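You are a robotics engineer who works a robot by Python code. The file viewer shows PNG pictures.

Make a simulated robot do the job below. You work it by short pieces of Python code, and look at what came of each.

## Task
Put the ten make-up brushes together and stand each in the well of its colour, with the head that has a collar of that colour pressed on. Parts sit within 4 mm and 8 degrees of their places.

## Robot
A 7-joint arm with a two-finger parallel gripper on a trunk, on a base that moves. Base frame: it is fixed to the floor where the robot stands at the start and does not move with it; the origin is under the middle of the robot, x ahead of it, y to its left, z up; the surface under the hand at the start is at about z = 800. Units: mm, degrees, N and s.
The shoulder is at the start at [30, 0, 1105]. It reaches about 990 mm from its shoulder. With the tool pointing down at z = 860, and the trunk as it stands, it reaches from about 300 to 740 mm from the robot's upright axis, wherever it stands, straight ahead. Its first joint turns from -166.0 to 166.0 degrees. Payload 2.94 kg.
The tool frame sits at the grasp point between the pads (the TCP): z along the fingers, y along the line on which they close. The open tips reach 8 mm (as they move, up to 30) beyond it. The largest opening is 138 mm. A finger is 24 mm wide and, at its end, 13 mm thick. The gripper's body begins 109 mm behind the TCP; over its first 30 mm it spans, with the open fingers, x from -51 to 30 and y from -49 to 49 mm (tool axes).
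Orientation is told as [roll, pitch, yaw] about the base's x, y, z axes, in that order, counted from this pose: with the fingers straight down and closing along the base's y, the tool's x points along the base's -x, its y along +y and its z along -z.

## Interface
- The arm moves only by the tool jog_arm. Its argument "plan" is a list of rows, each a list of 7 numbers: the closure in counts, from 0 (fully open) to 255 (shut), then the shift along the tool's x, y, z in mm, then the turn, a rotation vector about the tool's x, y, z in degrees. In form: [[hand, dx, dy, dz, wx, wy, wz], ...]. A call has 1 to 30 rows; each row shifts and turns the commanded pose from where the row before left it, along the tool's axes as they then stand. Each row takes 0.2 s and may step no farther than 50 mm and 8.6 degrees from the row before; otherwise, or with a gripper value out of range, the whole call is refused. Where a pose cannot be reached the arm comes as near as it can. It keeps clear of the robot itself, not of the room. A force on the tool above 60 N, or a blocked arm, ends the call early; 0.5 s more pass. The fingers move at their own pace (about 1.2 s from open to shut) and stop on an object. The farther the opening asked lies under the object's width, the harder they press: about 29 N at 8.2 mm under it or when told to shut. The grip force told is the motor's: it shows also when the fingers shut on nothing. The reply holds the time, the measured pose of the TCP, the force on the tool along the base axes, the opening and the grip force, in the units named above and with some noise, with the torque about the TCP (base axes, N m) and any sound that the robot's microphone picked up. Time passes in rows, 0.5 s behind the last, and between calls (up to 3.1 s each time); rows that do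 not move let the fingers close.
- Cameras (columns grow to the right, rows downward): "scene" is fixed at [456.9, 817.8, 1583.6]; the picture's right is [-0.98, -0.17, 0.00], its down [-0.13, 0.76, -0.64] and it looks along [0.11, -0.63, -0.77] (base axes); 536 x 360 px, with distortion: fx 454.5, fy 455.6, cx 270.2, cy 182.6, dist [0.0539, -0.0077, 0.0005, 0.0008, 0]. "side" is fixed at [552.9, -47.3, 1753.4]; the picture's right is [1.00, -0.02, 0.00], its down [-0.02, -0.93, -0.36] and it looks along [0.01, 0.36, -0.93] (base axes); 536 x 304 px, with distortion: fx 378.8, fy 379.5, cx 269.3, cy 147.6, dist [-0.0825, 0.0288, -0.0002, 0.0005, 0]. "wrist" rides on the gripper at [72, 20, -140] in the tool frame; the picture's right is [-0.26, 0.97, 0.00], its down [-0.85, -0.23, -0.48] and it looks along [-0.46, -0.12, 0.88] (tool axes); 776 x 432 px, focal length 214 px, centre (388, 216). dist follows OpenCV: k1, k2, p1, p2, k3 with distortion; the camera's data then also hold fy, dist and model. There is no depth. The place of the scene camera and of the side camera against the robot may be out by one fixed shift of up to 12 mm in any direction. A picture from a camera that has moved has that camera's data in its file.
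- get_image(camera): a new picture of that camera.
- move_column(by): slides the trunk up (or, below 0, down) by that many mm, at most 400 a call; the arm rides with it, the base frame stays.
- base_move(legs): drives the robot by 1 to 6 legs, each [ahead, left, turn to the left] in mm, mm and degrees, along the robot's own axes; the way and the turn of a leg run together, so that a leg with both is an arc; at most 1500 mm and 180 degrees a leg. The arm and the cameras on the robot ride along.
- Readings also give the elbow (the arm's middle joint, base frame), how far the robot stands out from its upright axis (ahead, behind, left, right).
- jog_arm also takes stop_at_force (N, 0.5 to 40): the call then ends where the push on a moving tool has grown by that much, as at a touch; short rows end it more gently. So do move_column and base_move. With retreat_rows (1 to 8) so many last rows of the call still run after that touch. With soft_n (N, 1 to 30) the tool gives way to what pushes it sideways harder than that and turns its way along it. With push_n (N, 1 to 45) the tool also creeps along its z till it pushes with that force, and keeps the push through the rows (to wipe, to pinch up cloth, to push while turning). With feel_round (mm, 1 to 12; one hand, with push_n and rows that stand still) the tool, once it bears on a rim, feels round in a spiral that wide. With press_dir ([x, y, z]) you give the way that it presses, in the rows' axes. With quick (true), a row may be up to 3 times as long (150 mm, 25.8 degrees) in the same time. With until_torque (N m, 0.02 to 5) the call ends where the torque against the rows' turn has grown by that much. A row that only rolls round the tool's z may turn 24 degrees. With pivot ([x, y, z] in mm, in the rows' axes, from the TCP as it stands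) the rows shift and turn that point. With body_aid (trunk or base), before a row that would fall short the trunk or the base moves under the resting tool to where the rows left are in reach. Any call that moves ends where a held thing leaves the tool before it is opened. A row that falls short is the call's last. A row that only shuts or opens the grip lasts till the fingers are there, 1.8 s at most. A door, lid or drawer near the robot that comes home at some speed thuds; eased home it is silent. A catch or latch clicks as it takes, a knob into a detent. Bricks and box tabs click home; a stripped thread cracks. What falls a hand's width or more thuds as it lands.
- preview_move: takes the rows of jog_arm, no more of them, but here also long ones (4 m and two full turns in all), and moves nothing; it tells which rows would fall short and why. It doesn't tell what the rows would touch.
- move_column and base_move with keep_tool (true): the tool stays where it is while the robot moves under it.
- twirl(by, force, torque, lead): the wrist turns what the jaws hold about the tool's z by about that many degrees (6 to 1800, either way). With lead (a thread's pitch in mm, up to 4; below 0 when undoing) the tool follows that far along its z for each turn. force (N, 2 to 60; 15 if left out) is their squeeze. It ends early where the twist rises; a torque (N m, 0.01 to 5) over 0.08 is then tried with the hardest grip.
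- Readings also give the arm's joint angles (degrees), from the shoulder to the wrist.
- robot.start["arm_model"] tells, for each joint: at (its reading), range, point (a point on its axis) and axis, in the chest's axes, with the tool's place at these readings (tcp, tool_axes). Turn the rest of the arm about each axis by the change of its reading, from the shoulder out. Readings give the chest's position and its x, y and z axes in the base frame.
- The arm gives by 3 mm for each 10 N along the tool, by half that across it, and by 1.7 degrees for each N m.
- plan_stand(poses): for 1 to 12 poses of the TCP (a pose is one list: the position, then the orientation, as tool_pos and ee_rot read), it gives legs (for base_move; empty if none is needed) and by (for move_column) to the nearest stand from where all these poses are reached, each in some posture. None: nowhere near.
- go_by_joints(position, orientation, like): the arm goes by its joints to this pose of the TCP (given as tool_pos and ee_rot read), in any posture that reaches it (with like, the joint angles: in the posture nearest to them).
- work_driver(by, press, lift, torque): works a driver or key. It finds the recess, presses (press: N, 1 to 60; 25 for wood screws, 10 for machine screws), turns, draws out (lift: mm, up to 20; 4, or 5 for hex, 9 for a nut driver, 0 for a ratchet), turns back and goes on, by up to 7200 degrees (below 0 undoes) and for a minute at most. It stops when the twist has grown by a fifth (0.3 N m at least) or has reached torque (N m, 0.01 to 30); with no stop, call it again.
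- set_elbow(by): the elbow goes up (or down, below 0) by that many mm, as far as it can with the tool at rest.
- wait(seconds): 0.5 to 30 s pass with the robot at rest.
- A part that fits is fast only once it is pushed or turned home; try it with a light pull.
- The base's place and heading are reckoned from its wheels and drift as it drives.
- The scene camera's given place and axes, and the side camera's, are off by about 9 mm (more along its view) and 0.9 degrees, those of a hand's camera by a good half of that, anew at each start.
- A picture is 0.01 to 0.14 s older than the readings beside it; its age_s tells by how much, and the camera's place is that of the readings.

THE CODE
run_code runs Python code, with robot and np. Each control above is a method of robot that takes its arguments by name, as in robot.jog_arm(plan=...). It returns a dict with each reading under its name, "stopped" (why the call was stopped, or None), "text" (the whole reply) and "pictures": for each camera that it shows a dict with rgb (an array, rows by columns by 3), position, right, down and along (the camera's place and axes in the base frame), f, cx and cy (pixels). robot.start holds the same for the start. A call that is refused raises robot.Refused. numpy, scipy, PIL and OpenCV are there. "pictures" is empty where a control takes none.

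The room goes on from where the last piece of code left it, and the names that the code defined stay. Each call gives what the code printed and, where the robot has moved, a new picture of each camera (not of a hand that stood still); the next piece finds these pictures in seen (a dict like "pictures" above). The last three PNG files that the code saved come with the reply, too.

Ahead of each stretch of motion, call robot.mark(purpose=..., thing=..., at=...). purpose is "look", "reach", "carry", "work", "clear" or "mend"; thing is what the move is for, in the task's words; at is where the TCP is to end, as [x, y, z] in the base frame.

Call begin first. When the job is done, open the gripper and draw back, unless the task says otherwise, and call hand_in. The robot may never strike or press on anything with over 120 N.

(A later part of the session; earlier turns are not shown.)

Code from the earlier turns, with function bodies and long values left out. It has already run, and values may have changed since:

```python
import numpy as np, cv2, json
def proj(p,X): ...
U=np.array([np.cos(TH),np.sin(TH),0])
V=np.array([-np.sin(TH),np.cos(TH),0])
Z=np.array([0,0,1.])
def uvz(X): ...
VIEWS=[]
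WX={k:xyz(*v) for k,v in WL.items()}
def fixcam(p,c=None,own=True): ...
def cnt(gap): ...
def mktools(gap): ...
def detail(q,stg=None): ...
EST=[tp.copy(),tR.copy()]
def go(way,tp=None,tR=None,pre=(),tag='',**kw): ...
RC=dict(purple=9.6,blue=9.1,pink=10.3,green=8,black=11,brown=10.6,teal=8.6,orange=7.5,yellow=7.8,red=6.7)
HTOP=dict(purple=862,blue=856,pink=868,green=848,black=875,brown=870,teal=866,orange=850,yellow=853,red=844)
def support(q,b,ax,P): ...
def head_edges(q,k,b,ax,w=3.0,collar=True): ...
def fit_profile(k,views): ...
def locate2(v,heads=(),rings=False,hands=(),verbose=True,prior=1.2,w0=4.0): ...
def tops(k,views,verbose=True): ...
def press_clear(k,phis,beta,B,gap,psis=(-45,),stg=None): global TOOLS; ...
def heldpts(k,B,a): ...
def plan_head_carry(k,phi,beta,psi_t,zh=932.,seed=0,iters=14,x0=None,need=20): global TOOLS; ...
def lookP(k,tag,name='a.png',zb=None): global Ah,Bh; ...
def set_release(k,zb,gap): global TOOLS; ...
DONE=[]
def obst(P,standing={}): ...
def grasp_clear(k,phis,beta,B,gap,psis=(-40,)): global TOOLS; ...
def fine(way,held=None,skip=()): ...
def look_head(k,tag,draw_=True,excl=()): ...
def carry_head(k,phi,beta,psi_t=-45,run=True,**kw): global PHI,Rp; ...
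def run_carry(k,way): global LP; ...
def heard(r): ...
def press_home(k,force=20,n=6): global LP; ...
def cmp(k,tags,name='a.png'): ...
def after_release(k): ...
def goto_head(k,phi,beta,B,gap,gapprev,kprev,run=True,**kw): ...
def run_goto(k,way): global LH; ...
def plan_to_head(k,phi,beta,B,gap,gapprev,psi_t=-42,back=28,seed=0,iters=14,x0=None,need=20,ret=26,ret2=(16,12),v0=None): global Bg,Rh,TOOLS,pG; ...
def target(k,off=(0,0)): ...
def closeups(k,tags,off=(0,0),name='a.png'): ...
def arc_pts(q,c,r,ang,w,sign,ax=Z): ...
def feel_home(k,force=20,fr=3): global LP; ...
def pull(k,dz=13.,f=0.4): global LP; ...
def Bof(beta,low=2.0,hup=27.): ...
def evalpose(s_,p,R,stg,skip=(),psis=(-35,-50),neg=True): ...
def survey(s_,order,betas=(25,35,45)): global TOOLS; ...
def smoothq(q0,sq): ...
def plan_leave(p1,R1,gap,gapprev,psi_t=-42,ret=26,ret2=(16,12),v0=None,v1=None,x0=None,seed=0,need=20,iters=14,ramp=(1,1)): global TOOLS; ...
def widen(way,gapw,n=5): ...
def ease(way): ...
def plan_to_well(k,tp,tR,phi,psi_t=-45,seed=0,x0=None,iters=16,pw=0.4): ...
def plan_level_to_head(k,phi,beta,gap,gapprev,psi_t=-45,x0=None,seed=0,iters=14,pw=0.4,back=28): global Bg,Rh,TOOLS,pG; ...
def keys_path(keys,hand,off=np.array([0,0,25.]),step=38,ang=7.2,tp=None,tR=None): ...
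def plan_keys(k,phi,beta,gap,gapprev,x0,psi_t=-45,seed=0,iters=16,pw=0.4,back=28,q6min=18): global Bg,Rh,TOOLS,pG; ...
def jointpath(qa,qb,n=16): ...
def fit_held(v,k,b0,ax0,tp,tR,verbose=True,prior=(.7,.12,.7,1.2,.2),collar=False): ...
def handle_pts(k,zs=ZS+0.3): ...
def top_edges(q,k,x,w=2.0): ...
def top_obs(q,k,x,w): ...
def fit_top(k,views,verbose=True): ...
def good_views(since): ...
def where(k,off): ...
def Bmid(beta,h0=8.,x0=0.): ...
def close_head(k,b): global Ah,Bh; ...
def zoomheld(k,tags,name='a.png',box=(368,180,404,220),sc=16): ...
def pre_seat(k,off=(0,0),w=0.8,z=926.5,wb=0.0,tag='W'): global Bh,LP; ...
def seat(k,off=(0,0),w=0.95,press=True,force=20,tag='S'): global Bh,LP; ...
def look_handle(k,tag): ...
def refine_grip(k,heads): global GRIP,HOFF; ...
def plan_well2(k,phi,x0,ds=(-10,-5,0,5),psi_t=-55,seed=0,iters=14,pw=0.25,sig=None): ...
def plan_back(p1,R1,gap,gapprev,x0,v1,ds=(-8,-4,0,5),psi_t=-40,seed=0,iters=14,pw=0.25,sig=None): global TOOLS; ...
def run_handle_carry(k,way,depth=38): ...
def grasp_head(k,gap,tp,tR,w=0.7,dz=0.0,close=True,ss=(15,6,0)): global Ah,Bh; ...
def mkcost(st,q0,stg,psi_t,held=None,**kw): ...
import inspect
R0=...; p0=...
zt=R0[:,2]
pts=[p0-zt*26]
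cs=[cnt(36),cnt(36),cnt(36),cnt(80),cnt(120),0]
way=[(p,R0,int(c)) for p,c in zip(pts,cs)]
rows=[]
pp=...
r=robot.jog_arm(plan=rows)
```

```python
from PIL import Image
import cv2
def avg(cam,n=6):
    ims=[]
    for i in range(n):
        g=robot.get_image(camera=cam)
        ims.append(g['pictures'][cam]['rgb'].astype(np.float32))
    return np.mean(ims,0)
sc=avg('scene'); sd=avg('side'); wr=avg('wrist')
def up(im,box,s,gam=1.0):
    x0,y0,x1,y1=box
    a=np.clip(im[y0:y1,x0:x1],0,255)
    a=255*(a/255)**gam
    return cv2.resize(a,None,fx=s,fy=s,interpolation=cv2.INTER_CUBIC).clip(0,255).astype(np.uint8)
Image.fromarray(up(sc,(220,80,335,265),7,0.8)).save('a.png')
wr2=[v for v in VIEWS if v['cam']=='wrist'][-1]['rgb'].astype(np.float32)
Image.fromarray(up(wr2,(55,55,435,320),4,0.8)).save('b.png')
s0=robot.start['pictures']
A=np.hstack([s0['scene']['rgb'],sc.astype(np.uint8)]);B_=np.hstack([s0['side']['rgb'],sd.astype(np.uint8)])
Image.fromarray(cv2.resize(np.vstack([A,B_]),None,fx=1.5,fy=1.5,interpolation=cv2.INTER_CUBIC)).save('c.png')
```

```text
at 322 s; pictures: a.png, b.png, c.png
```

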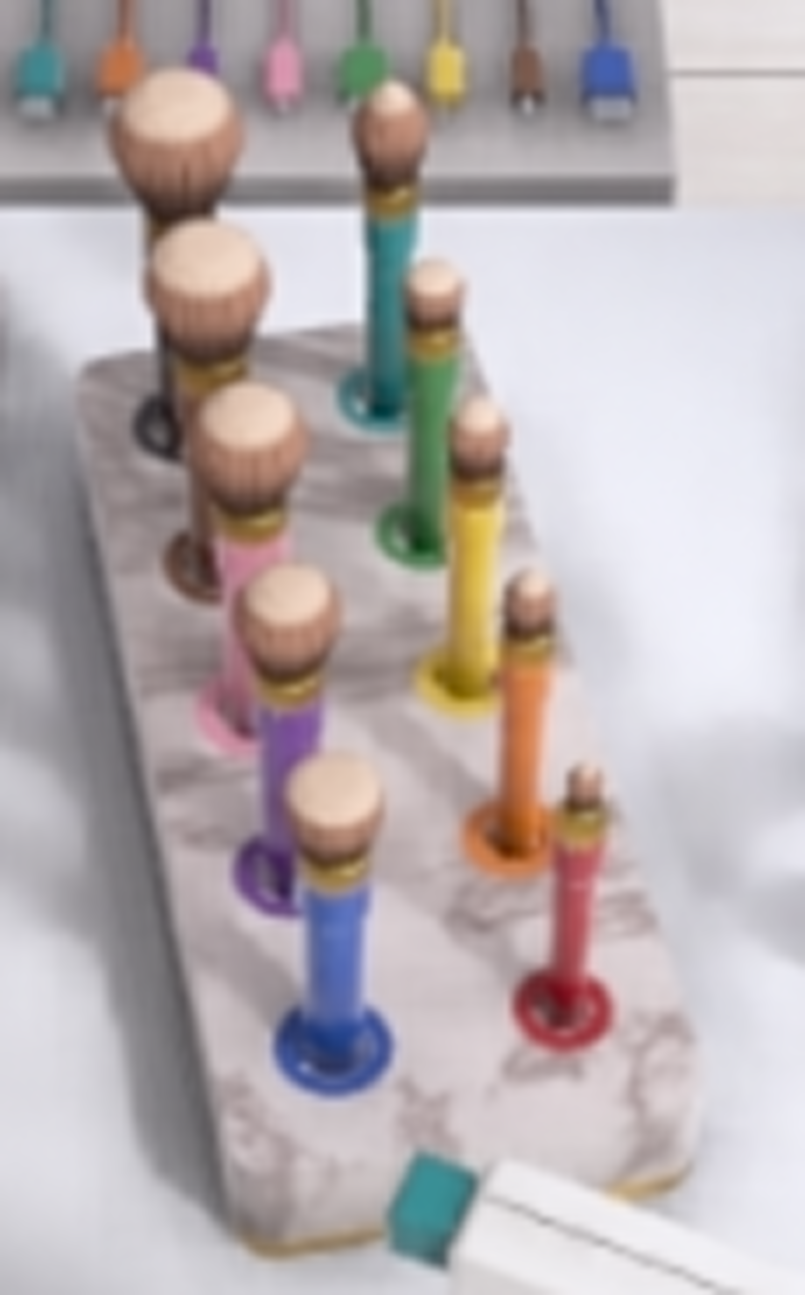

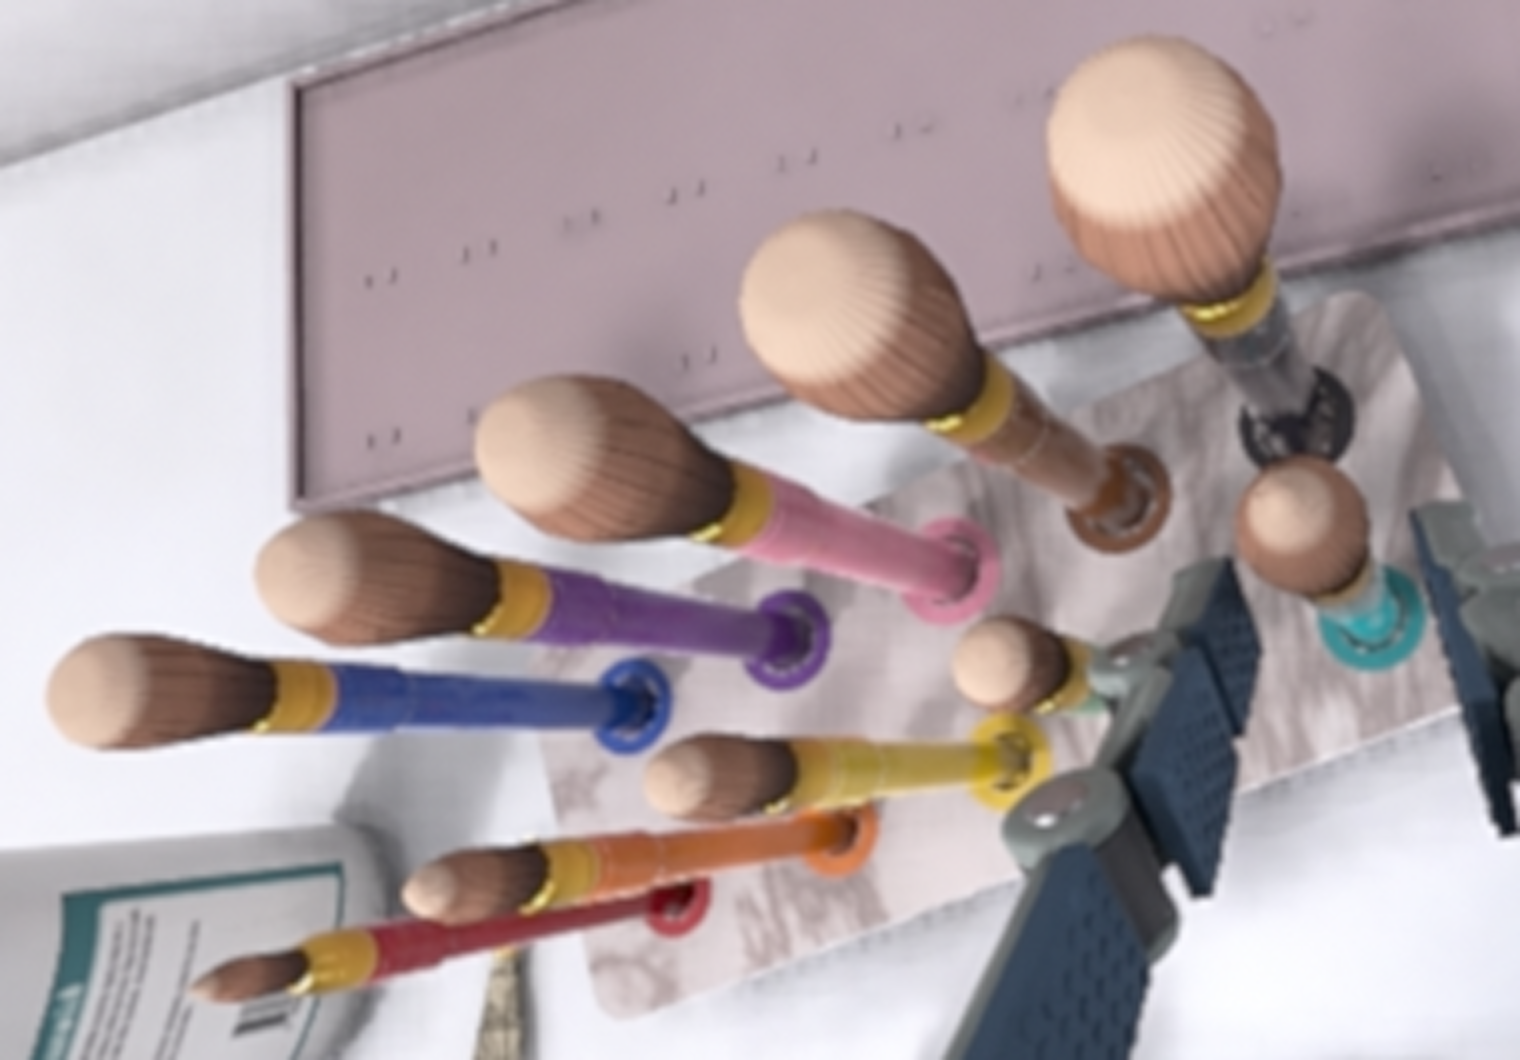

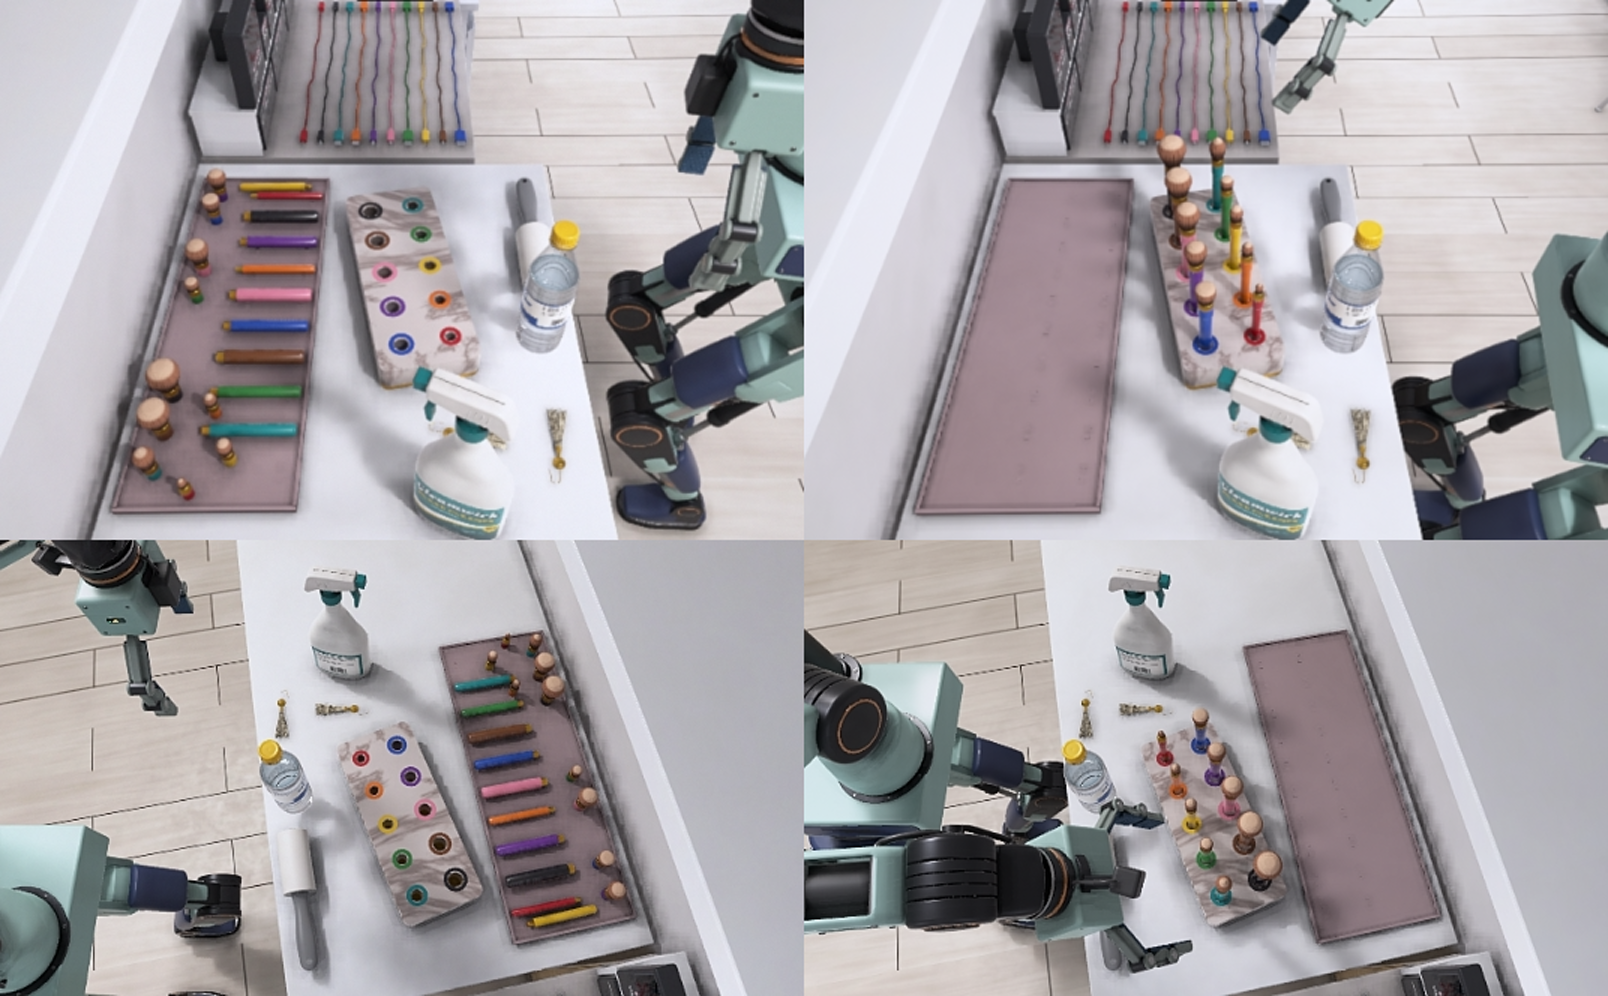

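```python
import types
fs=[n for n,v in globals().items() if isinstance(v,types.FunctionType)]
print([n for n in fs if 'pro' in n or 'cam' in n or 'snap' in n or 'ray' in n or 'tri' in n or 'view' in n])
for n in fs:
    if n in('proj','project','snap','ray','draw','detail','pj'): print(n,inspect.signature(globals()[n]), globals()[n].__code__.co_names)
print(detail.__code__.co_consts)
```

```text
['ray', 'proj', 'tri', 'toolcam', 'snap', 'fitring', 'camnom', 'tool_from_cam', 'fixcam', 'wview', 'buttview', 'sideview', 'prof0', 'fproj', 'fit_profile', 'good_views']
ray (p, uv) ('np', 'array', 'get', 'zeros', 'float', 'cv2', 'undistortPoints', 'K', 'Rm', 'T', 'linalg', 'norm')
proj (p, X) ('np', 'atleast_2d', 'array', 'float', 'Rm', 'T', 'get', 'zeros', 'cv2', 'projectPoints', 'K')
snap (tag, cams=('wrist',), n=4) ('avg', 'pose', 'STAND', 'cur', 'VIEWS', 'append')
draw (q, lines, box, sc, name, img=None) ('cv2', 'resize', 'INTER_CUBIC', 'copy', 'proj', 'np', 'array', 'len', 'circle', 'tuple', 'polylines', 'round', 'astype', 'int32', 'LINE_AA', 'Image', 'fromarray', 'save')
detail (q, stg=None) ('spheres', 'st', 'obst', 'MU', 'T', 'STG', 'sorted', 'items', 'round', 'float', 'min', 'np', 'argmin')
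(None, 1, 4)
at 322 s; pictures: none, as the robot has not moved
```

```python
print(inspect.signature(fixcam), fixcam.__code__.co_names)
vs={c:[v for v in VIEWS if v['cam']==c][-1] for c in ['scene','side']}
def circ(c,r,n=40):
    t=np.linspace(0,2*np.pi,n)
    return c+np.outer(np.cos(t),U)*r+np.outer(np.sin(t),V)*r
out=[]
for c,im,box,s in [('scene',sc,(225,82,320,245),8),('side',sd,(225,105,330,255),8)]:
    q=fixcam(vs[c])
    img=up(im,box,s,0.8).copy()
    for kk in DONE:
        w=np.array(WX[kk],float).copy()
        def at(z): 
            x=w.copy(); x[2]=z; return x
        H=HTOP[kk]-806.1
        for L,col in [(circ(at(912.5+14),RC[kk]),(0,255,0)),(circ(at(912.5),RC[kk]),(0,255,0)),(circ(at(912.5+H),1.0),(255,0,0)),(circ(at(844.3),15),(0,255,255))]:
            uv=(proj(q,L)-np.array(box[:2])+0.5)*s-0.5
            cv2.polylines(img,[np.round(uv*8).astype(np.int32)],False,col,1,cv2.LINE_AA,3)
    out.append(img)
h=max(o.shape[0] for o in out)
Image.fromarray(np.hstack([np.pad(o,((0,h-o.shape[0]),(0,0),(0,0))) for o in out])).save('a.png')
```

```text
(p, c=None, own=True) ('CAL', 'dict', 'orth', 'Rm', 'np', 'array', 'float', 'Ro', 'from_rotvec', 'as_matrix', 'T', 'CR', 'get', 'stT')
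at 322 s; pictures: a.png
```

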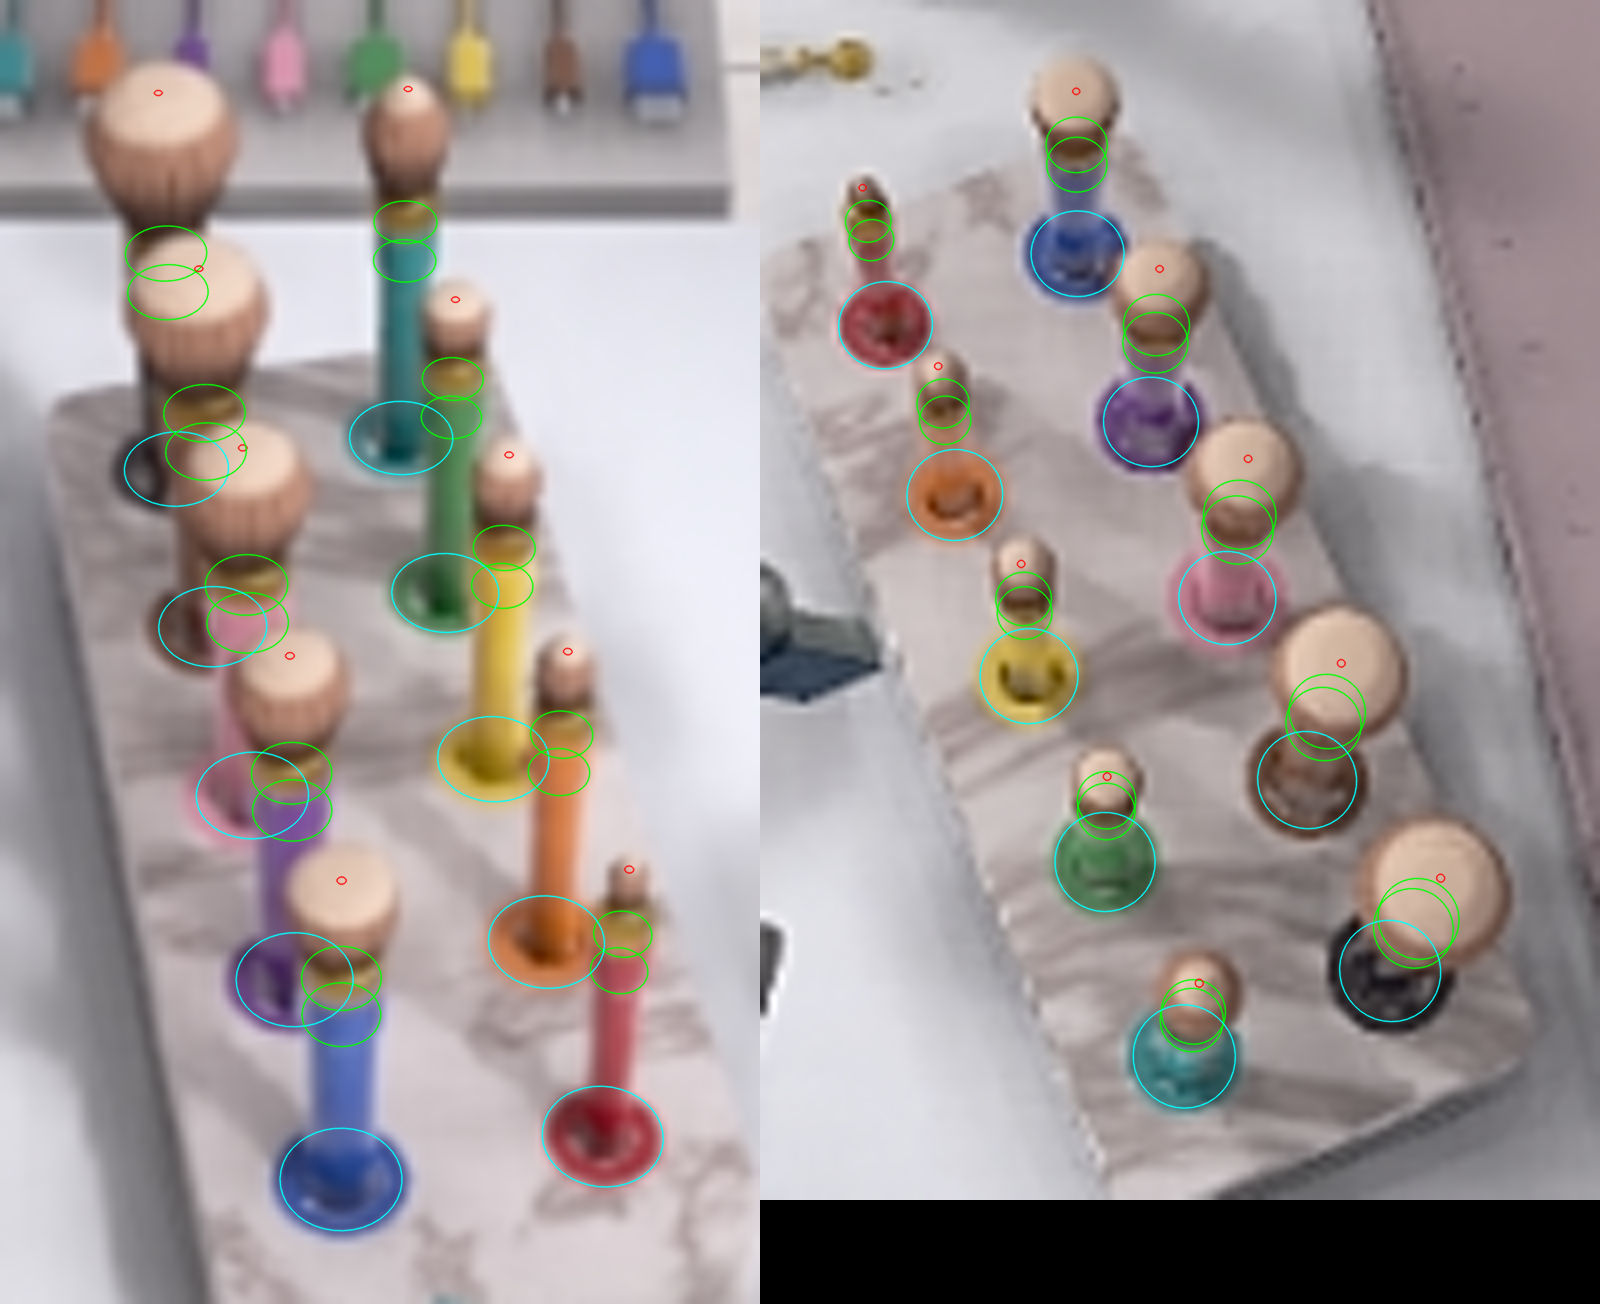

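Request:
hand_in()

```text
Handed in.
```

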